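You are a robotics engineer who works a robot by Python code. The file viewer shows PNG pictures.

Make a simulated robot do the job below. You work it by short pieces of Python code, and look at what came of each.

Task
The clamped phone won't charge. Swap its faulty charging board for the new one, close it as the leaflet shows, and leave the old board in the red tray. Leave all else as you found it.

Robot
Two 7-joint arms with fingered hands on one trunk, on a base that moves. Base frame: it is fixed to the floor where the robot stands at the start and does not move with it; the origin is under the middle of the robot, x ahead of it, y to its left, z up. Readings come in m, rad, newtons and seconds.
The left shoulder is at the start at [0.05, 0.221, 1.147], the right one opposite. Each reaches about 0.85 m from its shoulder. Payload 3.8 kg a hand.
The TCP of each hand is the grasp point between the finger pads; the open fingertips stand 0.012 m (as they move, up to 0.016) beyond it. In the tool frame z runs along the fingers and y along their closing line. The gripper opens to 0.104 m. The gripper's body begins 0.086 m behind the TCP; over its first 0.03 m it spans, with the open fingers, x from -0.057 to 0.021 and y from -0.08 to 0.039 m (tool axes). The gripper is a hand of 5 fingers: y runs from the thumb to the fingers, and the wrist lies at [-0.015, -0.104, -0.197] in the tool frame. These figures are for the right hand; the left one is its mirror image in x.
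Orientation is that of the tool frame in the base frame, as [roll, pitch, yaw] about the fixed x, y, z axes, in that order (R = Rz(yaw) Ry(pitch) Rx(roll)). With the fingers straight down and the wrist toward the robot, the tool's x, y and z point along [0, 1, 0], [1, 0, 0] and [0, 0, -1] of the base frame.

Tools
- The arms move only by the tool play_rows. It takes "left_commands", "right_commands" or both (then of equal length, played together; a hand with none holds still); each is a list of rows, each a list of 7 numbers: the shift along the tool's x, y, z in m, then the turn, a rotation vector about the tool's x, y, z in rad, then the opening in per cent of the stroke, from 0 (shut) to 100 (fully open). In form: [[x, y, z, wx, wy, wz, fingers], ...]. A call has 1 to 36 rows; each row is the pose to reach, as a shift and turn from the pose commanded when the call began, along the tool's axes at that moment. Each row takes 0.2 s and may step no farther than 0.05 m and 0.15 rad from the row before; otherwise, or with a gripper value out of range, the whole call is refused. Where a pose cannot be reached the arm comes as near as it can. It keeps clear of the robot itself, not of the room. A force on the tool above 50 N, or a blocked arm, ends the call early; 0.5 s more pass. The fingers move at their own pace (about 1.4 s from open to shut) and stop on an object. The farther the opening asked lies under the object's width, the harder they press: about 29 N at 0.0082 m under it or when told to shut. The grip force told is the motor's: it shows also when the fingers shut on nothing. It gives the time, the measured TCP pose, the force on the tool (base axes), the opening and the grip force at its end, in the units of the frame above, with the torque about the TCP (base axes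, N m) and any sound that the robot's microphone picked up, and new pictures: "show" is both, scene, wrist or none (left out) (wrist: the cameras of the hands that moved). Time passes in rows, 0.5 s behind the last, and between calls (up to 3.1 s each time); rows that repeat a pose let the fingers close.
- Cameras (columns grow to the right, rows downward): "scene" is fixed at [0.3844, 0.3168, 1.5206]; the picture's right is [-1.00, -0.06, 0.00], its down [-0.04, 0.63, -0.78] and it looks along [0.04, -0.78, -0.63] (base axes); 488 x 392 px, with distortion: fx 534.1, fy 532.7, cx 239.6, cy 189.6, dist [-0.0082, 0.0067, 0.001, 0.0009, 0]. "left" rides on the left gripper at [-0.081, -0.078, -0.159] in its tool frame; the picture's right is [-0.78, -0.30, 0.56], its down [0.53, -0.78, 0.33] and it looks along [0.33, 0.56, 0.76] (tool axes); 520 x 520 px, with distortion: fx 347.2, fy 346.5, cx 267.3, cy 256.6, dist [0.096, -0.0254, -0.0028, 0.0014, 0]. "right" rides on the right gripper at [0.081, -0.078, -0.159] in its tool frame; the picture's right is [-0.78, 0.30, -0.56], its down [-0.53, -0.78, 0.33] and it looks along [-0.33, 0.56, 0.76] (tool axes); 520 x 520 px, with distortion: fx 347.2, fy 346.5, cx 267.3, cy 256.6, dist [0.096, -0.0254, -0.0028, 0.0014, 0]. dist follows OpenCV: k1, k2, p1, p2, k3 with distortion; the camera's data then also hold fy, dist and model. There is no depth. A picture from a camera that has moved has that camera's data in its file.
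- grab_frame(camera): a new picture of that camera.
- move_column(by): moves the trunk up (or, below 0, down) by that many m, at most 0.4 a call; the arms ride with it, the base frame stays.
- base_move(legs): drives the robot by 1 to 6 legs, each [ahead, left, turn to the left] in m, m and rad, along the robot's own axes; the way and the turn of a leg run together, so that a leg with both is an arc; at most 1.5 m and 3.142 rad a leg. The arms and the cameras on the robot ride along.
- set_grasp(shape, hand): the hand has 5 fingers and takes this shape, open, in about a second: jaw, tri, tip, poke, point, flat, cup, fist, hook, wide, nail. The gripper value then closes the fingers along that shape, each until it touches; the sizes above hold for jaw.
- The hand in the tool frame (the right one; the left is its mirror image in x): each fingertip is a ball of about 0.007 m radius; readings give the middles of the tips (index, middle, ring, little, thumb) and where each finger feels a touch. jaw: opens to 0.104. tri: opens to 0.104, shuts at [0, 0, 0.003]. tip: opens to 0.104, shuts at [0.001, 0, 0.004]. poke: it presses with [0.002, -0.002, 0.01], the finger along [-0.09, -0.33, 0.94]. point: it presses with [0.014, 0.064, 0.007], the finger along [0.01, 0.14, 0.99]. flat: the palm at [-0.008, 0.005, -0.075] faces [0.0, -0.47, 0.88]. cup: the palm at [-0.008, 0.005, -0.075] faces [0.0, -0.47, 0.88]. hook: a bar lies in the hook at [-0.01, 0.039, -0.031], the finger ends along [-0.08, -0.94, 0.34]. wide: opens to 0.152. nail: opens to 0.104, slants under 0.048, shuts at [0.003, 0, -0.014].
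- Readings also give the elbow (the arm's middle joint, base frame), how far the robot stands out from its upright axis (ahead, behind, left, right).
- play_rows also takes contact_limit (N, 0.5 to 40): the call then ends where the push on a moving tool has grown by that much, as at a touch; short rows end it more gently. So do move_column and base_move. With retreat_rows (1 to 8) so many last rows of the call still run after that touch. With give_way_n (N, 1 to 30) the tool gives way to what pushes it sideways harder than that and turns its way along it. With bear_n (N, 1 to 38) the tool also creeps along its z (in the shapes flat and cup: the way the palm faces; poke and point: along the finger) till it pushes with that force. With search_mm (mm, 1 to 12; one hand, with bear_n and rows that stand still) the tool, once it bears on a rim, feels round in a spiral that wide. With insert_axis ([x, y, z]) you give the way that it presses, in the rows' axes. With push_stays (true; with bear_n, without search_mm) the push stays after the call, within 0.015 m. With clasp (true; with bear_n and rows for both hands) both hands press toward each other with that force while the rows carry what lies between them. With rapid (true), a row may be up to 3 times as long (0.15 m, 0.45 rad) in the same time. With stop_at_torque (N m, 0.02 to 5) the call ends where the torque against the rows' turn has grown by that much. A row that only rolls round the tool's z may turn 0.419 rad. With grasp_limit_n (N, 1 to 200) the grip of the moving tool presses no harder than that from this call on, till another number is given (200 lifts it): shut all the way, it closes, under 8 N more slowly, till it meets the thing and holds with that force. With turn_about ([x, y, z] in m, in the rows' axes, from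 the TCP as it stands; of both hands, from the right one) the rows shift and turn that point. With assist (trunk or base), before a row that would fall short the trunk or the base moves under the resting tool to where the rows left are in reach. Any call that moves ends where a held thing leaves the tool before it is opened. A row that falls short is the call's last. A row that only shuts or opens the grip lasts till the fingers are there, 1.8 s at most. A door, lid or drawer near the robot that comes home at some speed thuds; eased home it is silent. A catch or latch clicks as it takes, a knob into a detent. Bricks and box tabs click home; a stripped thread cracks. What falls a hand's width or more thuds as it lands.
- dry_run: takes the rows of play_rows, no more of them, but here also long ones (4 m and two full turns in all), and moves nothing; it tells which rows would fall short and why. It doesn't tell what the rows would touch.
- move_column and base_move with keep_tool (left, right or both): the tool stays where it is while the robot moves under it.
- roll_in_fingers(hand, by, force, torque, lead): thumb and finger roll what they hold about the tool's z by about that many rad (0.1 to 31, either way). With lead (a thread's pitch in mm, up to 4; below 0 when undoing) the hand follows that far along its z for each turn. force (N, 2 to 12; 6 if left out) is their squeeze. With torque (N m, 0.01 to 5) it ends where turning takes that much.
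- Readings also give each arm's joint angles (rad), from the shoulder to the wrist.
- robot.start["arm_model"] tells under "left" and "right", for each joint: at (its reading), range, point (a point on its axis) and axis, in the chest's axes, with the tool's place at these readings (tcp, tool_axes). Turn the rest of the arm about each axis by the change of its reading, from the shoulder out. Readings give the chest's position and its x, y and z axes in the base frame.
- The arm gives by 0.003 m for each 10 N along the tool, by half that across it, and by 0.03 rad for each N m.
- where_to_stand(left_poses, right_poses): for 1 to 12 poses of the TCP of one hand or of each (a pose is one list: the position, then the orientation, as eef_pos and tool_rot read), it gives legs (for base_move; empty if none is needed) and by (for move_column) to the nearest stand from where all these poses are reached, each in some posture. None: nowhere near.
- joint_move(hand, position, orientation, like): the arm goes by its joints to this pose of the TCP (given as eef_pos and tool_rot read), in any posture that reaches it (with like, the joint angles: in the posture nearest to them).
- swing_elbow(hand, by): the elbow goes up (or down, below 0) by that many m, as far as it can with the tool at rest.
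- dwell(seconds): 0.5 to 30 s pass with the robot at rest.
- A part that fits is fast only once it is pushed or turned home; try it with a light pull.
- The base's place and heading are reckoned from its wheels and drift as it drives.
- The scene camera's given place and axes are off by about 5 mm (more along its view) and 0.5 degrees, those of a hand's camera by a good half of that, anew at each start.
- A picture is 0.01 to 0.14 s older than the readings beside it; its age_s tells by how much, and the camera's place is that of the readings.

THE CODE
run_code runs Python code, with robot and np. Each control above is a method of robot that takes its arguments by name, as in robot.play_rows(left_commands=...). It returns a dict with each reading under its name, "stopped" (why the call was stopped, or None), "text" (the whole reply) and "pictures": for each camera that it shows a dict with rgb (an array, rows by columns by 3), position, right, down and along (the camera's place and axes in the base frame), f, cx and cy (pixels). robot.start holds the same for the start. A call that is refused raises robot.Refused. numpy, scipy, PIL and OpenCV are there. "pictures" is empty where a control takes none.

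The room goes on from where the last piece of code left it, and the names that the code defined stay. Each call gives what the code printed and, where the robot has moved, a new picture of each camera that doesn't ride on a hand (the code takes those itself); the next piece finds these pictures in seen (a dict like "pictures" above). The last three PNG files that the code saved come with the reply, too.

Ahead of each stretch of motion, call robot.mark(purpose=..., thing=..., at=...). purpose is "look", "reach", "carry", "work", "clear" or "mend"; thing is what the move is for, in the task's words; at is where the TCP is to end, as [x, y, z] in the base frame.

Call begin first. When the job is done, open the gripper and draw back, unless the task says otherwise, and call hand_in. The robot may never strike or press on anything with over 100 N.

Request:
begin()

```text
The code runs in /workdir/runs/start0.
clock: 0.0
left_eef_pos: [0.5945, -0.0541, 0.9518]
left_tool_rot: [3.141, 0.001, 1.569]
left_wrist_force: [-0.2, 0.4, 0.2]
left_moment: [0.01, 0.02, -0.02]
left_grip_width: 0.1037
left_gripper_force: 0.1
left_shape: jaw
left_fingertips: [[-0.0058, 0.0578, 0.0032], [0.0106, 0.0584, 0.004], [0.0285, 0.0599, 0.0007], [0.0429, 0.0569, -0.0179], [-0.0008, -0.0587, 0.0025]]
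left_joint angles: [1.286, 0.094, -1.018, 1.414, 0.468, -1.614, 0.965]
left_elbow: [0.3232, 0.2239, 1.0374]
right_eef_pos: [0.2017, -0.6776, 0.9189]
right_tool_rot: [3.141, 0.001, 1.571]
right_wrist_force: [-0.1, -0.9, 0.6]
right_moment: [0.0, 0.03, 0.0]
right_grip_width: 0.1037
right_gripper_force: 0.1
right_shape: jaw
right_fingertips: [[0.0057, 0.057, 0.0037], [-0.0108, 0.0589, 0.0039], [-0.0279, 0.0589, 0.0005], [-0.0431, 0.0571, -0.0188], [0.0001, -0.0597, 0.0015]]
right_joint angles: [-0.705, 0.752, 1.421, 1.606, -1.632, 1.478, 2.365]
right_elbow: [-0.0907, -0.4413, 1.014]
trunk travel left (down, up): [-0.225, 0.231]
robot x, y, heading: [-0.001, -0.0026, 0.002]
stands out: [0.67, 0.316, 0.296, 0.744]
chest position: [0.0108, 0.001, 1.1522]
chest axes: [[0.99, 0.0, -0.141], [0.0, 1.0, 0.0002], [0.141, -0.0001, 0.99]]
at 0 s; pictures: scene
```

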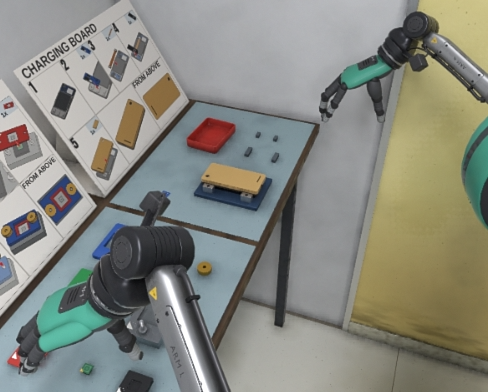

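```python
from PIL import Image
import cv2, json
print(robot.start.keys())
print(robot.start['arm_model'])
def save(im,name,scale=1,crop=None):
    a=im['rgb'] if isinstance(im,dict) else im
    I=Image.fromarray(np.asarray(a).astype(np.uint8))
    if crop: I=I.crop(crop)
    if scale!=1: I=I.resize((int(I.width*scale),int(I.height*scale)),Image.LANCZOS)
    I.save(name)
r=robot.grab_frame(camera='scene'); print(r.keys()); print(r['text'])
S0=r['pictures']['scene']
print({k:v for k,v in S0.items() if k!='rgb'})
save(S0,'s.png',2.5)
L0=robot.grab_frame(camera='left')['pictures']['left']; save(L0,'l.png',2)
R0=robot.grab_frame(camera='right')['pictures']['right']; save(R0,'r.png',2)
print({k:v for k,v in L0.items() if k!='rgb'})
print({k:v for k,v in R0.items() if k!='rgb'})
```

```text
dict_keys(['stopped', 'text', 'clock', 'left_eef_pos', 'left_tool_rot', 'left_wrist_force', 'left_moment', 'left_grip_width', 'left_gripper_force', 'left_shape', 'left_fingertips', 'left_joint angles', 'left_elbow', 'right_eef_pos', 'right_tool_rot', 'right_wrist_force', 'right_moment', 'right_grip_width', 'right_gripper_force', 'right_shape', 'right_fingertips', 'right_joint angles', 'right_elbow', 'trunk travel left (down, up)', 'robot x, y, heading', 'stands out', 'chest position', 'chest axes', 'pictures', 'arm_model'])
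{'left': {'at': [1.28631, 0.09425, -1.01683, 1.41441, 0.46792, -1.61426, 0.96569], 'range': [[-1.15192, 2.96706], [-0.40143, 2.56563], [-2.56563, 2.56563], [0.03491, 2.51327], [-2.86234, 2.86234], [-2.00713, 2.00713], [-3.00197, 3.00197]], 'point': [[0.0398, 0.1523, 0.0002], [0.0398, 0.2213, 0.0002], [0.1235, 0.2295, -0.0243], [0.3255, 0.2237, -0.0671], [0.3912, 0.1441, -0.032], [0.4738, -0.0392, 0.0646], [0.5128, -0.0392, 0.0258]], 'axis': [[0.0, -1.0, 0.0002], [0.2805, 0.0001, 0.9598], [-0.9556, -0.094, 0.2793], [-0.1911, -0.5238, -0.8301], [-0.3704, 0.8217, -0.4332], [-0.5806, -0.5689, -0.5825], [-0.7083, 0.0001, 0.7059]], 'slides': [False, False, False, False, False, False, False], 'tcp': [0.605, -0.0542, -0.1159], 'tool_axes': [[0.0, 1.0, -0.0001], [0.99, 0.0, 0.1408], [0.1408, -0.0001, -0.99]]}, 'right': {'at': [-0.70424, 0.75189, 1.4214, 1.60553, -1.63258, 1.47794, 2.36492], 'range': [[-1.15192, 2.96706], [-0.40143, 2.56563], [-2.56563, 2.56563], [0.03491, 2.51327], [-2.86234, 2.86234], [-2.00713, 2.00713], [-3.00197, 3.00197]], 'point': [[0.0398, -0.1519, 0.0003], [0.0398, -0.2209, 0.0003], [-0.0017, -0.2808, -0.0485], [-0.082, -0.4418, -0.1499], [-0.036, -0.536, -0.12], [0.0904, -0.6917, -0.0224], [0.1294, -0.6917, -0.0612]], 'axis': [[0.0, -1.0, 0.0002], [-0.7622, 0.0001, 0.6474], [-0.4729, -0.6831, -0.5566], [-0.6879, -0.1085, 0.7176], [0.5667, -0.6981, 0.4377], [0.495, 0.7131, 0.4964], [0.7083, -0.0003, -0.7059]], 'slides': [False, False, False, False, False, False, False], 'tcp': [0.2216, -0.6767, -0.2029], 'tool_axes': [[0.0003, 1.0, -0.0001], [0.99, -0.0003, 0.1409], [0.1409, -0.0001, -0.99]]}}
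dict_keys(['stopped', 'text', 'taken', 'pictures'])
taken
{'position': array([0.3844, 0.3168, 1.5206]), 'right': array([-0.9984, -0.0566,  0.    ]), 'down': array([-0.0355,  0.6268, -0.7784]), 'along': array([ 0.044 , -0.7771, -0.6278]), 'f': 534.1, 'cx': 239.6, 'cy': 189.6, 'fy': 532.7, 'dist': array([-0.0082,  0.0067,  0.001 ,  0.0009,  0.    ]), 'model': 'radial', 'age_s': 0.049}
{'position': array([ 0.5173, -0.1349,  1.1122]), 'right': array([-0.2965, -0.7765, -0.5559]), 'down': array([-0.7769,  0.5347, -0.3324]), 'along': array([ 0.5553,  0.3334, -0.7619]), 'f': 347.2, 'cx': 267.3, 'cy': 256.6, 'fy': 346.5, 'dist': array([ 0.096 , -0.0254, -0.0028,  0.0014,  0.    ]), 'model': 'radial', 'age_s': 0.055}
{'position': array([ 0.1231, -0.5941,  1.0798]), 'right': array([ 0.2946, -0.7764,  0.5572]), 'down': array([-0.7775, -0.5337, -0.3326]), 'along': array([ 0.5556, -0.3352, -0.7609]), 'f': 347.2, 'cx': 267.3, 'cy': 256.6, 'fy': 346.5, 'dist': array([ 0.096 , -0.0254, -0.0028,  0.0014,  0.    ]), 'model': 'radial', 'age_s': 0.046}
at 0 s; pictures: s.png, l.png, r.png
```

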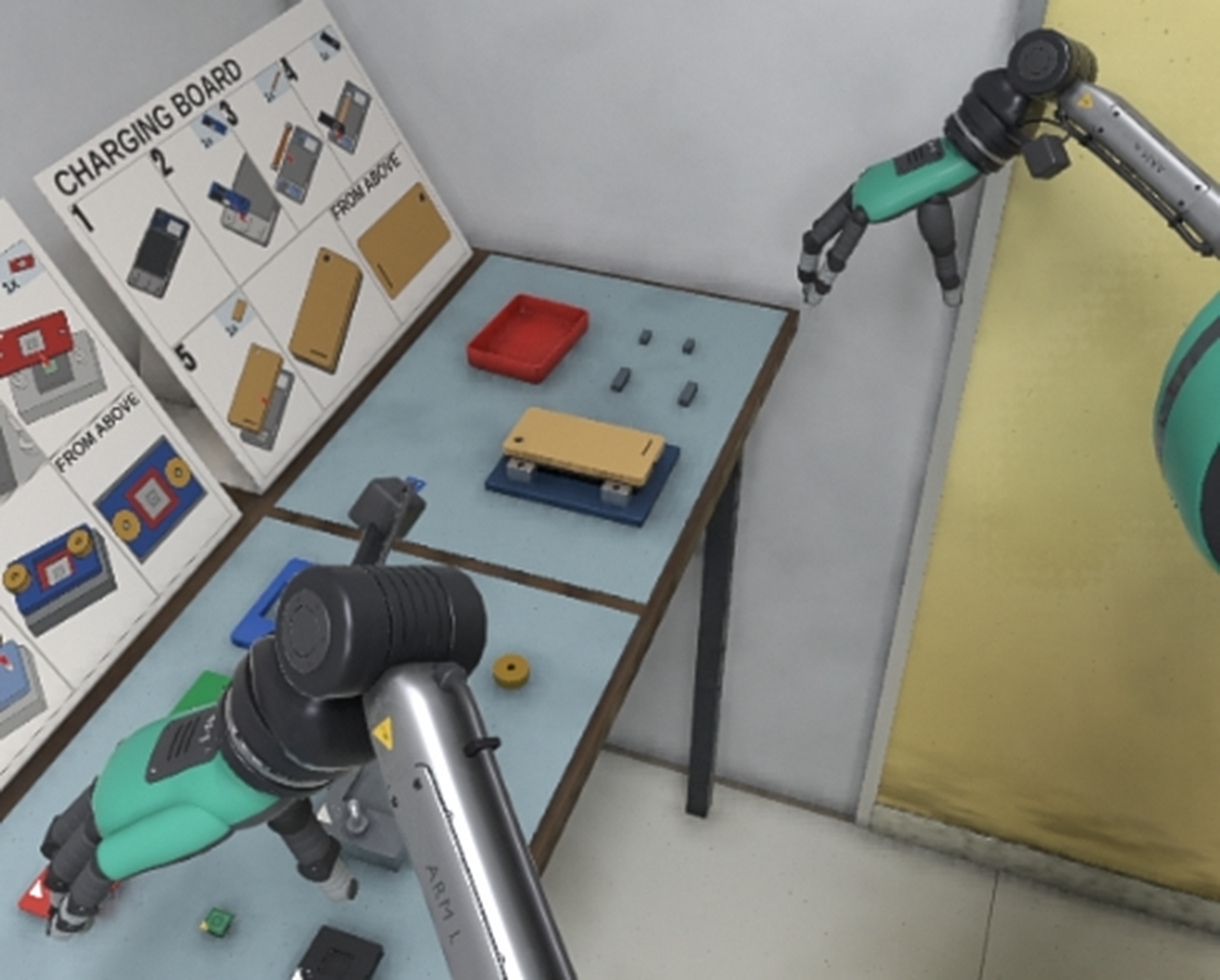

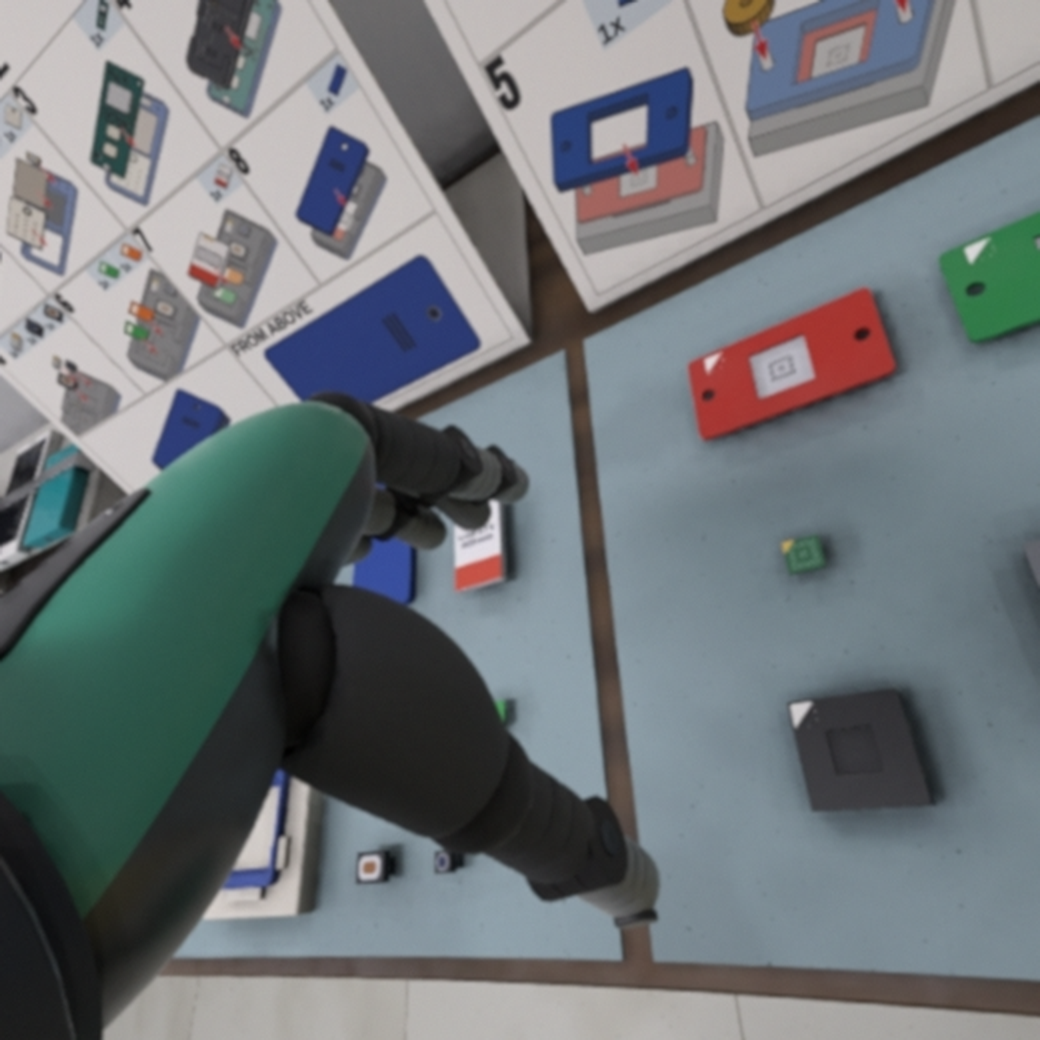

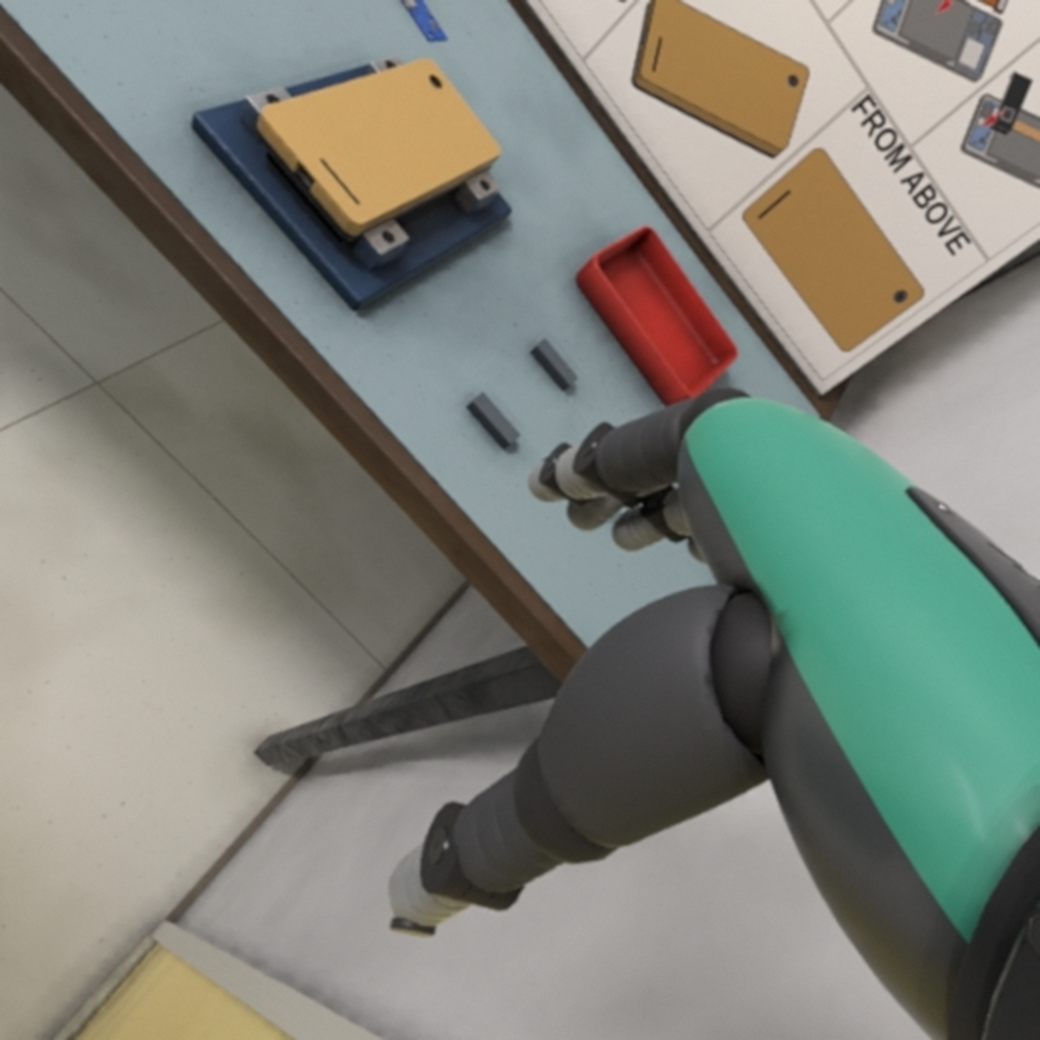

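```python
from scipy.spatial.transform import Rotation as Rot
def Kd(P): return np.array([[P['f'],0,P['cx']],[0,P.get('fy',P['f']),P['cy']],[0,0,1.]]), np.array(P['dist'],float)
def ray(P,u,v):
    K,d=Kd(P)
    x=cv2.undistortPointsIter(np.array([[[u,v]]],float),K,d,None,None,(3,50,1e-9))[0,0]
    w=x[0]*np.array(P['right'])+x[1]*np.array(P['down'])+np.array(P['along'])
    return np.array(P['position']), w/np.linalg.norm(w)
def onz(P,u,v,z):
    o,w=ray(P,u,v); return o+w*(z-o[2])/w[2]
def proj(P,X):
    X=np.atleast_2d(np.array(X,float)); K,d=Kd(P)
    R=np.array([P['right'],P['down'],P['along']],float)
    c=(X-P['position'])@R.T
    uv,_=cv2.projectPoints(c.reshape(-1,1,3),np.zeros(3),np.zeros(3),K,d)
    return uv.reshape(-1,2)
def tri(obs):
    A=np.zeros((3,3));b=np.zeros(3);rs=[]
    for P,u,v in obs:
        o,w=ray(P,u,v);M=np.eye(3)-np.outer(w,w);A+=M;b+=M@o;rs.append((o,M))
    X=np.linalg.solve(A,b)
    return X,[float(np.linalg.norm(M@(X-o))) for o,M in rs]
np.set_printoptions(precision=4,suppress=True,linewidth=150)
save(S0,'a.png',6,(0,0,200,200))
save(S0,'b.png',7,(150,90,330,250))
save(R0,'c.png',5,(80,0,290,170))
```

```text
at 0 s; pictures: a.png, b.png, c.png
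```

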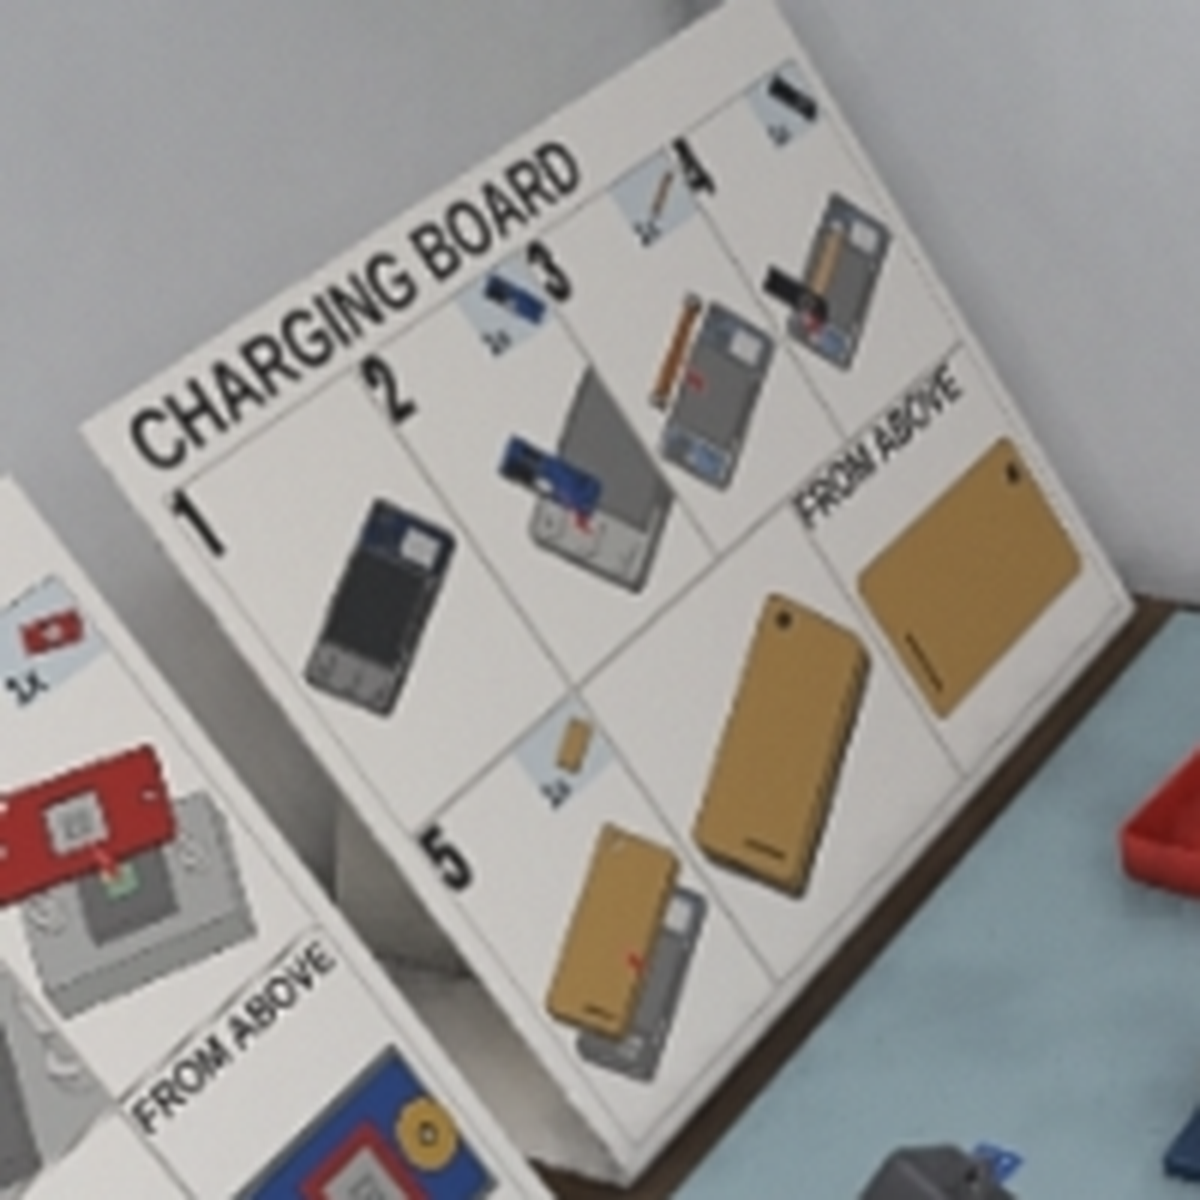

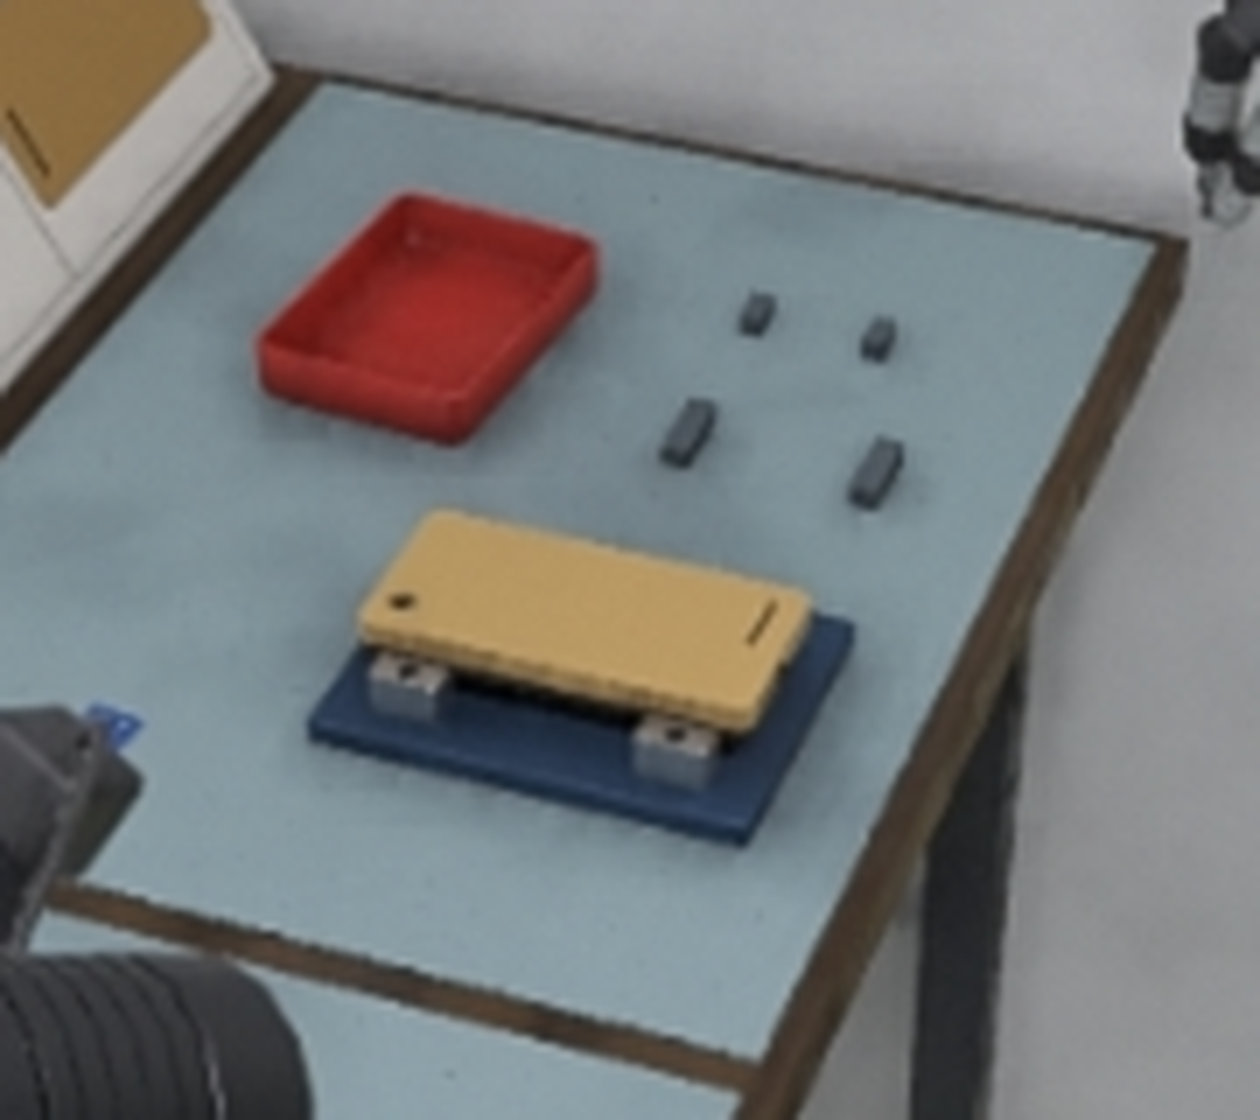

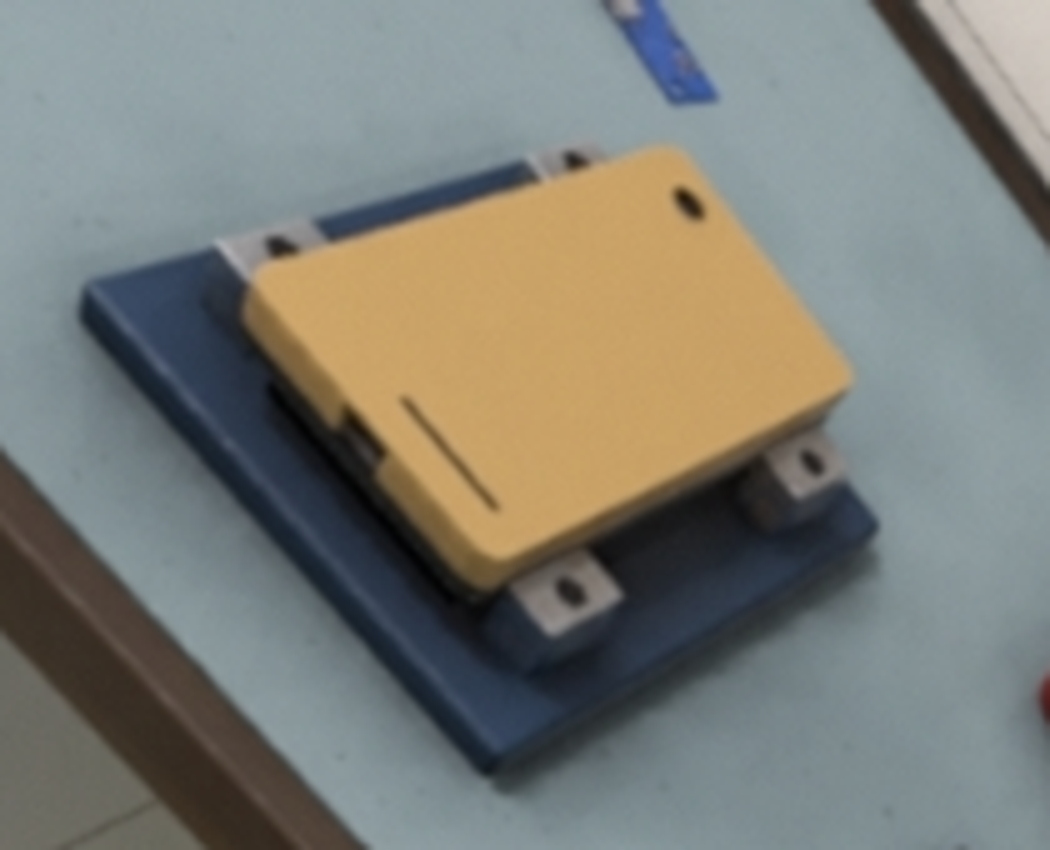

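```python
def px(x,y,s,o=(0,0)): return ((x+.5)/s-.5+o[0],(y+.5)/s-.5+o[1])
sb=lambda x,y:(S0,*px(x,y,7,(150,90)))
rc=lambda x,y:(R0,*px(x,y,5,(80,0)))
r2=lambda x,y:(R0,*px(x,y,2))
for n,o in dict(cam=[sb(401,601),rc(689,203)],slotR=[sb(775,602),rc(497,510)],slotL=[sb(750,643),rc(405,398)],
  screwNL=[sb(676,734),rc(281,247)],screwFL=[sb(408,671),rc(574,160)],plateNL=[sb(745,828),rc(85,290)],plateNR=[sb(853,625),rc(490,752)],
  rest1=[sb(880,465),r2(492,418)],rest2=[sb(690,425),r2(552,362)],trayNL=[sb(457,402),r2(581,274)],trayFL=[sb(262,347),r2(648,230)],trayFR=[sb(403,195),r2(736,352)],
  board=[sb(143,720),rc(717,99)]).items():
    print(n,*tri(o))
```

```text
cam [ 0.4999 -0.5608  0.8406] [0.005373128497021445, 0.0053731284970214]
slotR [ 0.3885 -0.5673  0.8414] [0.004552602736356699, 0.004552602736356649]
slotL [ 0.3951 -0.5456  0.8424] [0.0048041984856837, 0.0048041984856837935]
screwNL [ 0.4153 -0.5141  0.8328] [0.004671231820357243, 0.004671231820357479]
screwFL [ 0.4957 -0.5383  0.8322] [0.005278663400958079, 0.005278663400958121]
plateNL [ 0.394  -0.4938  0.8156] [0.004863466182023212, 0.004863466182023253]
plateNR [ 0.364  -0.5886  0.8169] [0.0052720257303513615, 0.005272025730351184]
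rest1 [ 0.3561 -0.673   0.8167] [0.005904409769281896, 0.005904409769281835]
rest2 [ 0.4186 -0.6923  0.8153] [0.006805132875935088, 0.006805132875934919]
trayNL [ 0.4939 -0.6877  0.8208] [0.010029914327042004, 0.010029914327042146]
trayFL [ 0.5637 -0.7144  0.8263] [0.006050747926140898, 0.0060507479261410445]
trayFR [ 0.5266 -0.8103  0.8274] [0.006807913813385797, 0.006807913813385855]
board [ 0.5799 -0.5453  0.8092] [0.0005424478119219195, 0.000542447811922008]
at 0 s; pictures: none, as the robot has not moved
```

```python
for n,p in dict(leafBL=(104,197),leafBR=(189,101),tabNR=(319,124),tabFR=(192,101),divN=(260,245),divF=(106,204),tabNL=(214,345)).items():
    print(n,onz(S0,*p,0.808))
for n,p in dict(NL=(243,275),NR=(497,566),FR=(857,378),FL=(675,140)).items():
    print('cover',n,onz(*rc(*p),0.841))
for n,p in dict(leafBR=(822,394),leafB2=(525,0),tabN1=(0,60),tabN2=(560,680),r1a=(478,398),r1b=(510,438),r2a=(540,343),r2b=(568,382),bd1=(427,41),bd2=(446,40)).items():
    print('R',n,onz(*r2(*p),0.81))
AM=robot.start['arm_model']
def fk(side,q,chest):
    m=AM[side]; cp,ca=chest
    R=np.eye(3); t=np.zeros(3); pts=[]
    for i in range(7):
        p=np.array(m['point'][i]); ax=np.array(m['axis'][i]); ax=ax/np.linalg.norm(ax)
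        Ri=Rot.from_rotvec(ax*(q[i]-m['at'][i])).as_matrix()
        pts.append(R@p+t)
        t=R@(p-Ri@p)+t; R=R@Ri
    tcp=R@np.array(m['tcp'])+t; Rt=R@np.array(m['tool_axes']).T
    C=np.array(ca).T
    return C@tcp+cp, C@Rt, np.array([C@p+cp for p in pts])
st=robot.start
chest=(np.array(st['chest position']),np.array(st['chest axes']))
print(fk('right',st['right_joint angles'],chest)); print(st['right_eef_pos'],st['right_elbow'])
```

```text
leafBL [ 0.7161 -0.5247  0.808 ]
leafBR [ 0.5912 -0.9363  0.808 ]
tabNR [ 0.2503 -0.8391  0.808 ]
tabFR [ 0.5832 -0.9367  0.808 ]
divN [ 0.3866 -0.4012  0.808 ]
divF [ 0.7063 -0.5026  0.808 ]
tabNL [ 0.4524 -0.1763  0.808 ]
cover NL [ 0.3881 -0.5148  0.841 ]
cover NR [ 0.3721 -0.5708  0.841 ]
cover FR [ 0.4861 -0.6047  0.841 ]
cover FL [ 0.5035 -0.5497  0.841 ]
R leafBR [ 0.5771 -0.9092  0.81  ]
R leafB2 [ 0.6799 -0.5669  0.81  ]
R tabN1 [ 0.3528 -0.4389  0.81  ]
R tabN2 [ 0.2481 -0.7554  0.81  ]
R r1a [ 0.3604 -0.6598  0.81  ]
R r1b [ 0.3512 -0.6843  0.81  ]
R r2a [ 0.4216 -0.678   0.81  ]
R r2b [ 0.4108 -0.7029  0.81  ]
R bd1 [ 0.5618 -0.538   0.81  ]
R bd2 [ 0.5767 -0.5453  0.81  ]
(array([ 0.2016, -0.6754,  0.9198]), array([[-0.0005,  1.    , -0.0007],
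       [ 1.    ,  0.0005,  0.0003],
       [ 0.0004, -0.0007, -1.    ]]), array([[ 0.0502, -0.1509,  1.1469],
       [ 0.0502, -0.2199,  1.1468],
       [ 0.0023, -0.2798,  1.1044],
       [-0.0916, -0.4408,  1.0154],
       [-0.0418, -0.535 ,  1.0384],
       [ 0.0973, -0.6906,  1.1171],
       [ 0.1304, -0.6905,  1.0732]]))
[0.2017, -0.6776, 0.9189] [-0.0907, -0.4413, 1.014]
at 0 s; pictures: none, as the robot has not moved
```

```python
from scipy.optimize import least_squares
def Rdown(psi_deg,tiltx=0,tilty=0):
    p=np.radians(psi_deg); y=np.array([np.cos(p),np.sin(p),0]); z=np.array([0,0,-1.]); R=np.c_[np.cross(y,z),y,z]
    return R@Rot.from_rotvec(np.radians([tiltx,tilty,0])).as_matrix()
def eul(R): return Rot.from_matrix(R).as_euler('xyz')
def pose(r,side='right'): return np.array(r[side+'_eef_pos']),Rot.from_euler('xyz',r[side+'_tool_rot']).as_matrix()
def rel(p0,R0_,p,R,g): return [*(R0_.T@(np.array(p)-p0)),*Rot.from_matrix(R0_.T@R).as_rotvec(),g]
def ik(side,p,R,q0,chest,w=0.02):
    rg=np.array(AM[side]['range']); q0=np.clip(q0,rg[:,0]+1e-3,rg[:,1]-1e-3)
    def f(q):
        a,B,_=fk(side,q,chest)
        return np.r_[(a-p)*10,Rot.from_matrix(B@R.T).as_rotvec(),w*(q-q0)]
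    s=least_squares(f,q0,bounds=(rg[:,0],rg[:,1]))
    return s.x,np.linalg.norm(s.fun[:3])/10,np.linalg.norm(s.fun[3:6])
p0,Rr0=pose(st)
print(np.array(AM['right']['range']).T)
for psi in (73,-17,-107):
  for tgt in ([0.4375,-0.56,0.84],[0.57,-0.52,0.81],[0.5,-0.75,0.83],[0.38,-0.72,0.82]):
    q=np.array(st['right_joint angles'])
    for s in np.linspace(0,1,9)[1:]:
        q,e1,e2=ik('right',p0+(np.array(tgt)-p0)*s,Rdown(psi*s),q,chest)
    d=robot.dry_run(right_commands=[rel(p0,Rr0,np.array(tgt),Rdown(psi),100)])
    print(psi,tgt,q,round(e1,4),round(e2,3),fk('right',q,chest)[2][3],'\n   ',d['text'][:400])
```

```text
[[-1.1519 -0.4014 -2.5656  0.0349 -2.8623 -2.0071 -3.002 ]
 [ 2.9671  2.5656  2.5656  2.5133  2.8623  2.0071  3.002 ]]
73 [0.4375, -0.56, 0.84] [ 0.71    1.0753 -0.1783  0.8548 -1.5355  1.7458  1.3976] 0.0 0.001 [ 0.1521 -0.4743  1.0416] 
    every row is in reach
right fingertips at the last pose, as now bent (base frame): [[0.449, -0.502, 0.838], [0.465, -0.506, 0.837], [0.482, -0.511, 0.841], [0.495, -0.517, 0.86], [0.42, -0.616, 0.839]]
73 [0.57, -0.52, 0.81] [ 1.3222  0.7019 -0.4091  0.1925 -1.9015  1.5089  1.2023] 0.0063 0.141 [ 0.274  -0.3994  1.0842] 
    right hand would fall short: row 1 (row 1: the arm is stretched; short by 0.049 m and 0.14 rad; the last pose is in reach with the trunk moved by -0.1 m; with assist the robot looks for a place from which the rows are in reach)
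right fingertips at the last pose, as now bent (base frame): [[0.581, -0.462, 0.808], [0.598, -0.466, 0.807], [0.614, -0.471, 0.811], [0.628, -0.477, 0.83], [0.553, -0.576,
73 [0.5, -0.75, 0.83] [ 1.2515  0.9769 -0.2464  0.1912 -2.0324  1.2757  0.9064] 0.0279 0.577 [ 0.2148 -0.4579  1.0972] 
    right hand would fall short: row 1 (row 1: the arm is stretched; short by 0.153 m and 0.593 rad; no clear posture reaches the last pose from here; it does with the base 0.0 m ahead and -0.2 to the left and the trunk moved by -0.15; with assist the robot looks for a place from which the rows are in reach)
right fingertips at the last pose, as now bent (base frame): [[0.511, -0.692, 0.828], [0.528, 
73 [0.38, -0.72, 0.82] [ 1.1276  1.0939 -0.2114  0.1913 -1.9639  1.6295  0.8382] 0.0118 0.263 [ 0.1827 -0.4765  1.0939] 
    right hand would fall short: row 1 (row 1: the arm is stretched; short by 0.066 m and 0.401 rad; no clear posture reaches the last pose from here; it does with the base 0.0 m ahead and -0.1 to the left and the trunk moved by -0.15; with assist the robot looks for a place from which the rows are in reach)
right fingertips at the last pose, as now bent (base frame): [[0.391, -0.662, 0.818], [0.408, 
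-17 [0.4375, -0.56, 0.84] [ 0.1051  0.5911  0.6405  1.7493 -2.4973  1.3939  3.002 ] 0.0 0.0 [ 0.0656 -0.3973  0.9134] 
    every row is in reach
right fingertips at the last pose, as now bent (base frame): [[0.495, -0.571, 0.838], [0.491, -0.587, 0.837], [0.486, -0.603, 0.841], [0.48, -0.617, 0.86], [0.381, -0.542, 0.839]]
-17 [0.57, -0.52, 0.81] [ 0.5634  0.4716  0.3511  1.346  -2.7863  1.27    3.002 ] 0.0 0.0 [ 0.1803 -0.3616  0.925 ] 
    every row is in reach
right fingertips at the last pose, as now bent (base frame): [[0.627, -0.531, 0.808], [0.623, -0.547, 0.807], [0.618, -0.563, 0.811], [0.612, -0.577, 0.83], [0.514, -0.502, 0.809]]
-17 [0.5, -0.75, 0.83] [ 1.1847  0.9806 -0.2104  0.2092 -2.0646  0.9209  2.3531] 0.0017 0.032 [ 0.2098 -0.4591  1.0874] 
    right hand would fall short: row 1 (row 1: the arm is stretched; short by 0.01 m and 0.017 rad; the last pose is in reach with the trunk moved by -0.05 m; with assist the robot looks for a place from which the rows are in reach)
right fingertips at the last pose, as now bent (base frame): [[0.557, -0.761, 0.828], [0.553, -0.777, 0.827], [0.548, -0.793, 0.831], [0.542, -0.807, 0.85], [0.444, -0.732
-17 [0.38, -0.72, 0.82] [-0.3047  1.1302  0.6288  1.1742 -1.7491  0.9364  2.7364] 0.0 0.0 [ 0.0249 -0.4915  1.0383] 
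    every row is in reach
right fingertips at the last pose, as now bent (base frame): [[0.437, -0.73, 0.818], [0.433, -0.747, 0.817], [0.428, -0.763, 0.821], [0.422, -0.777, 0.84], [0.324, -0.702, 0.819]]
-107 [0.4375, -0.56, 0.84] [ 0.7246 -0.4014  1.4144  1.9969 -2.8623  0.8502  2.9206] 0.0176 0.982 [ 0.2085 -0.1327  0.9155] 
    right hand would fall short: row 1 (row 1: joint 5, 7 at its end (1 is at the shoulder); short by 0.158 m and 1.082 rad; another posture of the arm reaches the last pose; with assist the robot looks for a place from which the rows are in reach)
right fingertips at the last pose, as now bent (base frame): [[0.426, -0.617, 0.838], [0.41, -0.613, 0.837], [0.394, -0.608, 0.841], [0.38, -0.601, 0.86], 
-107 [0.57, -0.52, 0.81] [ 1.769  -0.0063  2.2769  0.8723 -2.8592 -0.9498  1.5607] 0.0 0.001 [ 0.3431 -0.2406  1.1443] 
    right hand would fall short: row 1 (row 1: joint 5, 7 at its end (1 is at the shoulder); short by 0.255 m and 1.152 rad; another posture of the arm reaches the last pose; with assist the robot looks for a place from which the rows are in reach)
right fingertips at the last pose, as now bent (base frame): [[0.559, -0.577, 0.808], [0.542, -0.573, 0.807], [0.526, -0.568, 0.811], [0.512, -0.561, 0.83]
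-107 [0.5, -0.75, 0.83] [ 0.7429  0.354   1.2156  1.1087 -2.8623  0.7088  3.002 ] 0.0135 0.963 [ 0.2084 -0.3472  0.9347] 
    right hand would fall short: row 1 (row 1: joint 5, 7 at its end (1 is at the shoulder); short by 0.176 m and 1.03 rad; the last pose is in reach with the trunk moved by -0.05 m; with assist the robot looks for a place from which the rows are in reach)
right fingertips at the last pose, as now bent (base frame): [[0.489, -0.807, 0.828], [0.472, -0.803, 0.827], [0.456, -0.798, 0.831], [0.442, -0.79
-107 [0.38, -0.72, 0.82] [ 0.57    0.1289  1.3783  1.5992 -2.8623  0.9394  3.002 ] 0.0127 0.861 [ 0.1743 -0.2863  0.8891] 
    right hand would fall short: row 1 (row 1: joint 5, 7 at its end (1 is at the shoulder); short by 0.107 m and 0.96 rad; another posture of the arm reaches the last pose; with assist the robot looks for a place from which the rows are in reach)
right fingertips at the last pose, as now bent (base frame): [[0.369, -0.776, 0.818], [0.352, -0.772, 0.817], [0.336, -0.767, 0.821], [0.322, -0.761, 0.84],
at 0 s; pictures: scene
```

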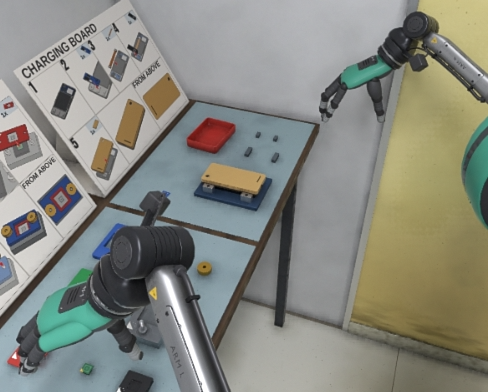

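```python
th=np.radians(-16.8); A=np.array([np.cos(th),np.sin(th),0]); B=np.array([-np.sin(th),np.cos(th),0]); Z=np.array([0,0,1.])
def ab(X): X=np.array(X); return np.array([X@A,X@B,X[2]])
def W(a,b,z): return a*A+b*B+z*Z
for n,p in dict(w1=(610,748),w2=(860,820),door1=(868,826),door2=(1215,935),leg=(700,815)).items():
    print(n,ab(onz(S0,*px(*p,2.5),0.0)))
for n,p in dict(w1=(465,585),w2=(175,918),leg=(260,752)).items():
    print('R',n,ab(onz(*r2(*p),0.0)))
for n,p in dict(r1=(877,465),r2=(688,425),r3=(757,308),r4=(878,335),board=(120,722)).items():
    print(n,ab(onz(*sb(*p),0.815)))
for n,p in dict(t1=(457,402),t2=(262,347),t3=(403,195),t4=(598,240)).items():
    print(n,ab(onz(*sb(*p),0.827)))
print('cam',ab(onz(*sb(401,601),0.841)),ab(onz(*rc(689,203),0.841)))
for n,p in dict(leafBL=(104,197),leafBR=(189,101),tabNR=(319,124),tabFR=(192,101),divN=(260,245),divF=(106,204)).items():
    print(n,ab(onz(S0,*p,0.808)))
# leaflet top-left: same b as bottom-left
o,w=ray(S0,13,71); bl=ab(onz(S0,104,197,0.808)); t=(bl[1]-o@B)/(w@B); print('leaf TL',ab(o+t*w))
print('hands',ab(st['left_eef_pos']),ab(st['right_eef_pos']))
```

```text
w1 [ 0.6924 -0.769  -0.    ]
w2 [ 0.3277 -0.7683  0.    ]
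door1 [ 0.3155 -0.7622  0.    ]
door2 [-0.1312 -0.7479  0.    ]
leg [ 0.5364 -0.701   0.    ]
R w1 [ 0.9453 -0.7482  0.    ]
R w2 [ 0.3291 -0.7493  0.    ]
R leg [ 0.5202 -0.6848  0.    ]
r1 [ 0.5426 -0.5501  0.815 ]
r2 [ 0.6081 -0.5507  0.815 ]
r3 [ 0.6093 -0.626   0.815 ]
r4 [ 0.565  -0.6241  0.815 ]
board [ 0.7158 -0.3455  0.815 ]
t1 [ 0.6781 -0.5208  0.827 ]
t2 [ 0.7518 -0.5288  0.827 ]
t3 [ 0.7453 -0.6352  0.827 ]
t4 [ 0.6696 -0.6307  0.827 ]
cam [ 0.6459 -0.3982  0.841 ] [ 0.6313 -0.3932  0.841 ]
leafBL [ 0.8372 -0.2953  0.808 ]
leafBR [ 0.8366 -0.7255  0.808 ]
tabNR [ 0.4822 -0.7309  0.808 ]
tabFR [ 0.8291 -0.7282  0.808 ]
divN [ 0.4861 -0.2723  0.808 ]
divF [ 0.8214 -0.277   0.808 ]
leaf TL [ 0.9836 -0.2953  1.0715]
hands [0.5848 0.12   0.9518] [ 0.3889 -0.5904  0.9189]
at 0 s; pictures: none, as the robot has not moved
```

```python
def chest_at(a0,b0,hd,dz):
    Rz=Rot.from_euler('z',np.radians(hd)).as_matrix()
    return (W(a0,b0,0)+Rz@np.array([0.0118,0.0036,1.1522+dz]), (Rz@np.array(st['chest axes']).T).T),Rz
def track(side,q,ch,pA,RA,pB,RB,n=6):
    rv=Rot.from_matrix(RA.T@RB).as_rotvec()
    for s in np.linspace(0,1,n+1)[1:]:
        q,e1,e2=ik(side,pA+(pB-pA)*s,RA@Rot.from_rotvec(rv*s).as_matrix(),q,ch)
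    return q,e1,e2
def evalstand(a0,b0,hd,dz):
    ch,Rz=chest_at(a0,b0,hd,dz)
    print('== stand',a0,b0,hd,dz)
    for side,seq in (('left',[(0.585,-0.41,0.838,-107),(0.585,-0.30,0.812,-107),(0.585,-0.545,0.82,-107)]),
                     ('right',[(0.54,-0.41,0.835,-17),(0.71,-0.57,0.82,-17),(0.71,-0.32,0.81,-17),(0.585,-0.41,0.838,73)])):
        q=np.array(st[side+'_joint angles']); p,R,_=fk(side,q,ch)
        rg=np.array(AM[side]['range'])
        for a,b,z,psi in seq:
            q,e1,e2=track(side,q,ch,p,R,W(a,b,z),Rdown(psi)); p,R,pts=fk(side,q,ch)
            print(side,(a,b,psi),q.round(2),'err %.3f %.2f'%(e1,e2),'marg %.2f'%np.minimum(q-rg[:,0],rg[:,1]-q).min(),'elbow',ab(pts[3]).round(2))
evalstand(0.08,-0.25,-17,-0.05)
evalstand(0.08,-0.2,-30,-0.05)
evalstand(0.1,-0.2,-40,0)
evalstand(0.05,-0.28,-25,0)
```

```text
== stand 0.08 -0.25 -17 -0.05
left (0.585, -0.41, -107) [ 1.21 -0.02 -1.01  1.17  1.24 -1.3  -0.63] err 0.000 0.00 marg 0.38 elbow [ 0.4  -0.06  0.97]
left (0.585, -0.3, -107) [ 1.08  0.29 -0.94  1.44  1.31 -1.34 -0.7 ] err 0.000 0.00 marg 0.67 elbow [0.37 0.03 0.94]
left (0.585, -0.545, -107) [ 1.51 -0.4  -1.54  0.59  1.78 -0.88 -0.73] err 0.004 0.08 marg 0.00 elbow [ 0.38 -0.17  1.05]
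right (0.54, -0.41, -17) [ 0.22 -0.04  0.07  2.28 -2.86  1.69  3.  ] err 0.006 0.29 marg 0.00 elbow [ 0.18 -0.46  0.81]
right (0.71, -0.57, -17) [ 0.73  0.25  0.1   1.49 -2.86  1.46  3.  ] err 0.000 0.03 marg 0.00 elbow [ 0.31 -0.54  0.88]
right (0.71, -0.32, -17) [ 0.72 -0.08 -0.09  1.47 -2.86  1.37  3.  ] err 0.006 0.40 marg 0.00 elbow [ 0.31 -0.44  0.87]
right (0.585, -0.41, 73) [ 0.73  0.23 -0.07  1.6  -2.15  1.98  2.02] err 0.000 0.00 marg 0.02 elbow [ 0.31 -0.53  0.88]
== stand 0.08 -0.2 -30 -0.05
left (0.585, -0.41, -107) [ 1.18  0.17 -0.97  1.32  1.19 -1.27 -0.46] err 0.000 0.00 marg 0.57 elbow [ 0.44 -0.03  0.96]
left (0.585, -0.3, -107) [ 1.02  0.49 -0.89  1.61  1.27 -1.28 -0.53] err 0.000 0.00 marg 0.73 elbow [0.42 0.07 0.94]
left (0.585, -0.545, -107) [ 1.4  -0.4  -0.97  0.44  1.2  -1.06 -0.71] err 0.000 0.00 marg 0.00 elbow [ 0.4  -0.18  1.03]
right (0.54, -0.41, -17) [ 0.38 -0.01 -0.11  2.09 -2.86  1.67  3.  ] err 0.004 0.21 marg 0.00 elbow [ 0.18 -0.44  0.82]
right (0.71, -0.57, -17) [ 0.97  0.13 -0.06  1.13 -2.86  1.32  2.93] err 0.000 0.00 marg 0.00 elbow [ 0.3  -0.51  0.92]
right (0.71, -0.32, -17) [ 0.88 -0.17 -0.25  1.21 -2.86  1.3   3.  ] err 0.005 0.31 marg 0.00 elbow [ 0.3  -0.42  0.9 ]
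right (0.585, -0.41, 73) [ 0.93  0.11 -0.23  1.29 -2.17  1.95  1.86] err 0.000 0.00 marg 0.06 elbow [ 0.29 -0.5   0.91]
== stand 0.1 -0.2 -40 0
left (0.585, -0.41, -107) [ 1.03  0.46 -0.99  1.57  1.16 -1.15 -0.32] err 0.000 0.00 marg 0.86 elbow [ 0.48 -0.    0.99]
left (0.585, -0.3, -107) [ 0.85  0.79 -0.91  1.81  1.27 -1.08 -0.43] err 0.000 0.00 marg 0.70 elbow [0.46 0.1  0.99]
left (0.585, -0.545, -107) [ 1.19 -0.   -1.06  0.97  1.11 -1.04 -0.42] err 0.000 0.00 marg 0.40 elbow [ 0.46 -0.14  1.01]
right (0.54, -0.41, -17) [ 0.35 -0.02 -0.3   1.96 -2.86  1.51  3.  ] err 0.003 0.19 marg 0.00 elbow [ 0.15 -0.44  0.87]
right (0.71, -0.57, -17) [ 1.01 -0.03 -0.18  0.91 -2.86  1.14  2.88] err 0.000 0.00 marg 0.00 elbow [ 0.29 -0.5   0.98]
right (0.71, -0.32, -17) [ 0.88 -0.29 -0.39  0.99 -2.86  1.13  3.  ] err 0.004 0.28 marg 0.00 elbow [ 0.29 -0.41  0.96]
right (0.585, -0.41, 73) [ 0.95 -0.01 -0.39  1.12 -2.18  1.83  1.74] err 0.000 0.00 marg 0.18 elbow [ 0.28 -0.5   0.96]
== stand 0.05 -0.28 -25 0
left (0.585, -0.41, -107) [ 1.12  0.23 -0.97  1.25  1.27 -1.23 -0.69] err 0.000 0.00 marg 0.63 elbow [ 0.39 -0.06  1.  ]
left (0.585, -0.3, -107) [ 0.98  0.51 -0.89  1.45  1.37 -1.24 -0.81] err 0.000 0.00 marg 0.76 elbow [0.36 0.03 0.98]
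left (0.585, -0.545, -107) [ 1.29 -0.29 -1.    0.54  1.25 -1.07 -0.85] err 0.000 0.00 marg 0.12 elbow [ 0.37 -0.21  1.05]
right (0.54, -0.41, -17) [ 0.3  -0.06 -0.14  1.98 -2.86  1.47  3.  ] err 0.006 0.33 marg 0.00 elbow [ 0.15 -0.49  0.86]
right (0.71, -0.57, -17) [ 0.9   0.11 -0.11  1.1  -2.86  1.2   3.  ] err 0.001 0.06 marg 0.00 elbow [ 0.28 -0.56  0.96]
right (0.71, -0.32, -17) [ 0.94 -0.22 -0.23  0.92 -2.86  1.09  3.  ] err 0.006 0.38 marg 0.00 elbow [ 0.3  -0.46  0.97]
right (0.585, -0.41, 73) [ 0.88  0.06 -0.27  1.23 -2.24  1.78  1.87] err 0.000 0.00 marg 0.22 elbow [ 0.28 -0.54  0.95]
at 0 s; pictures: none, as the robot has not moved
```

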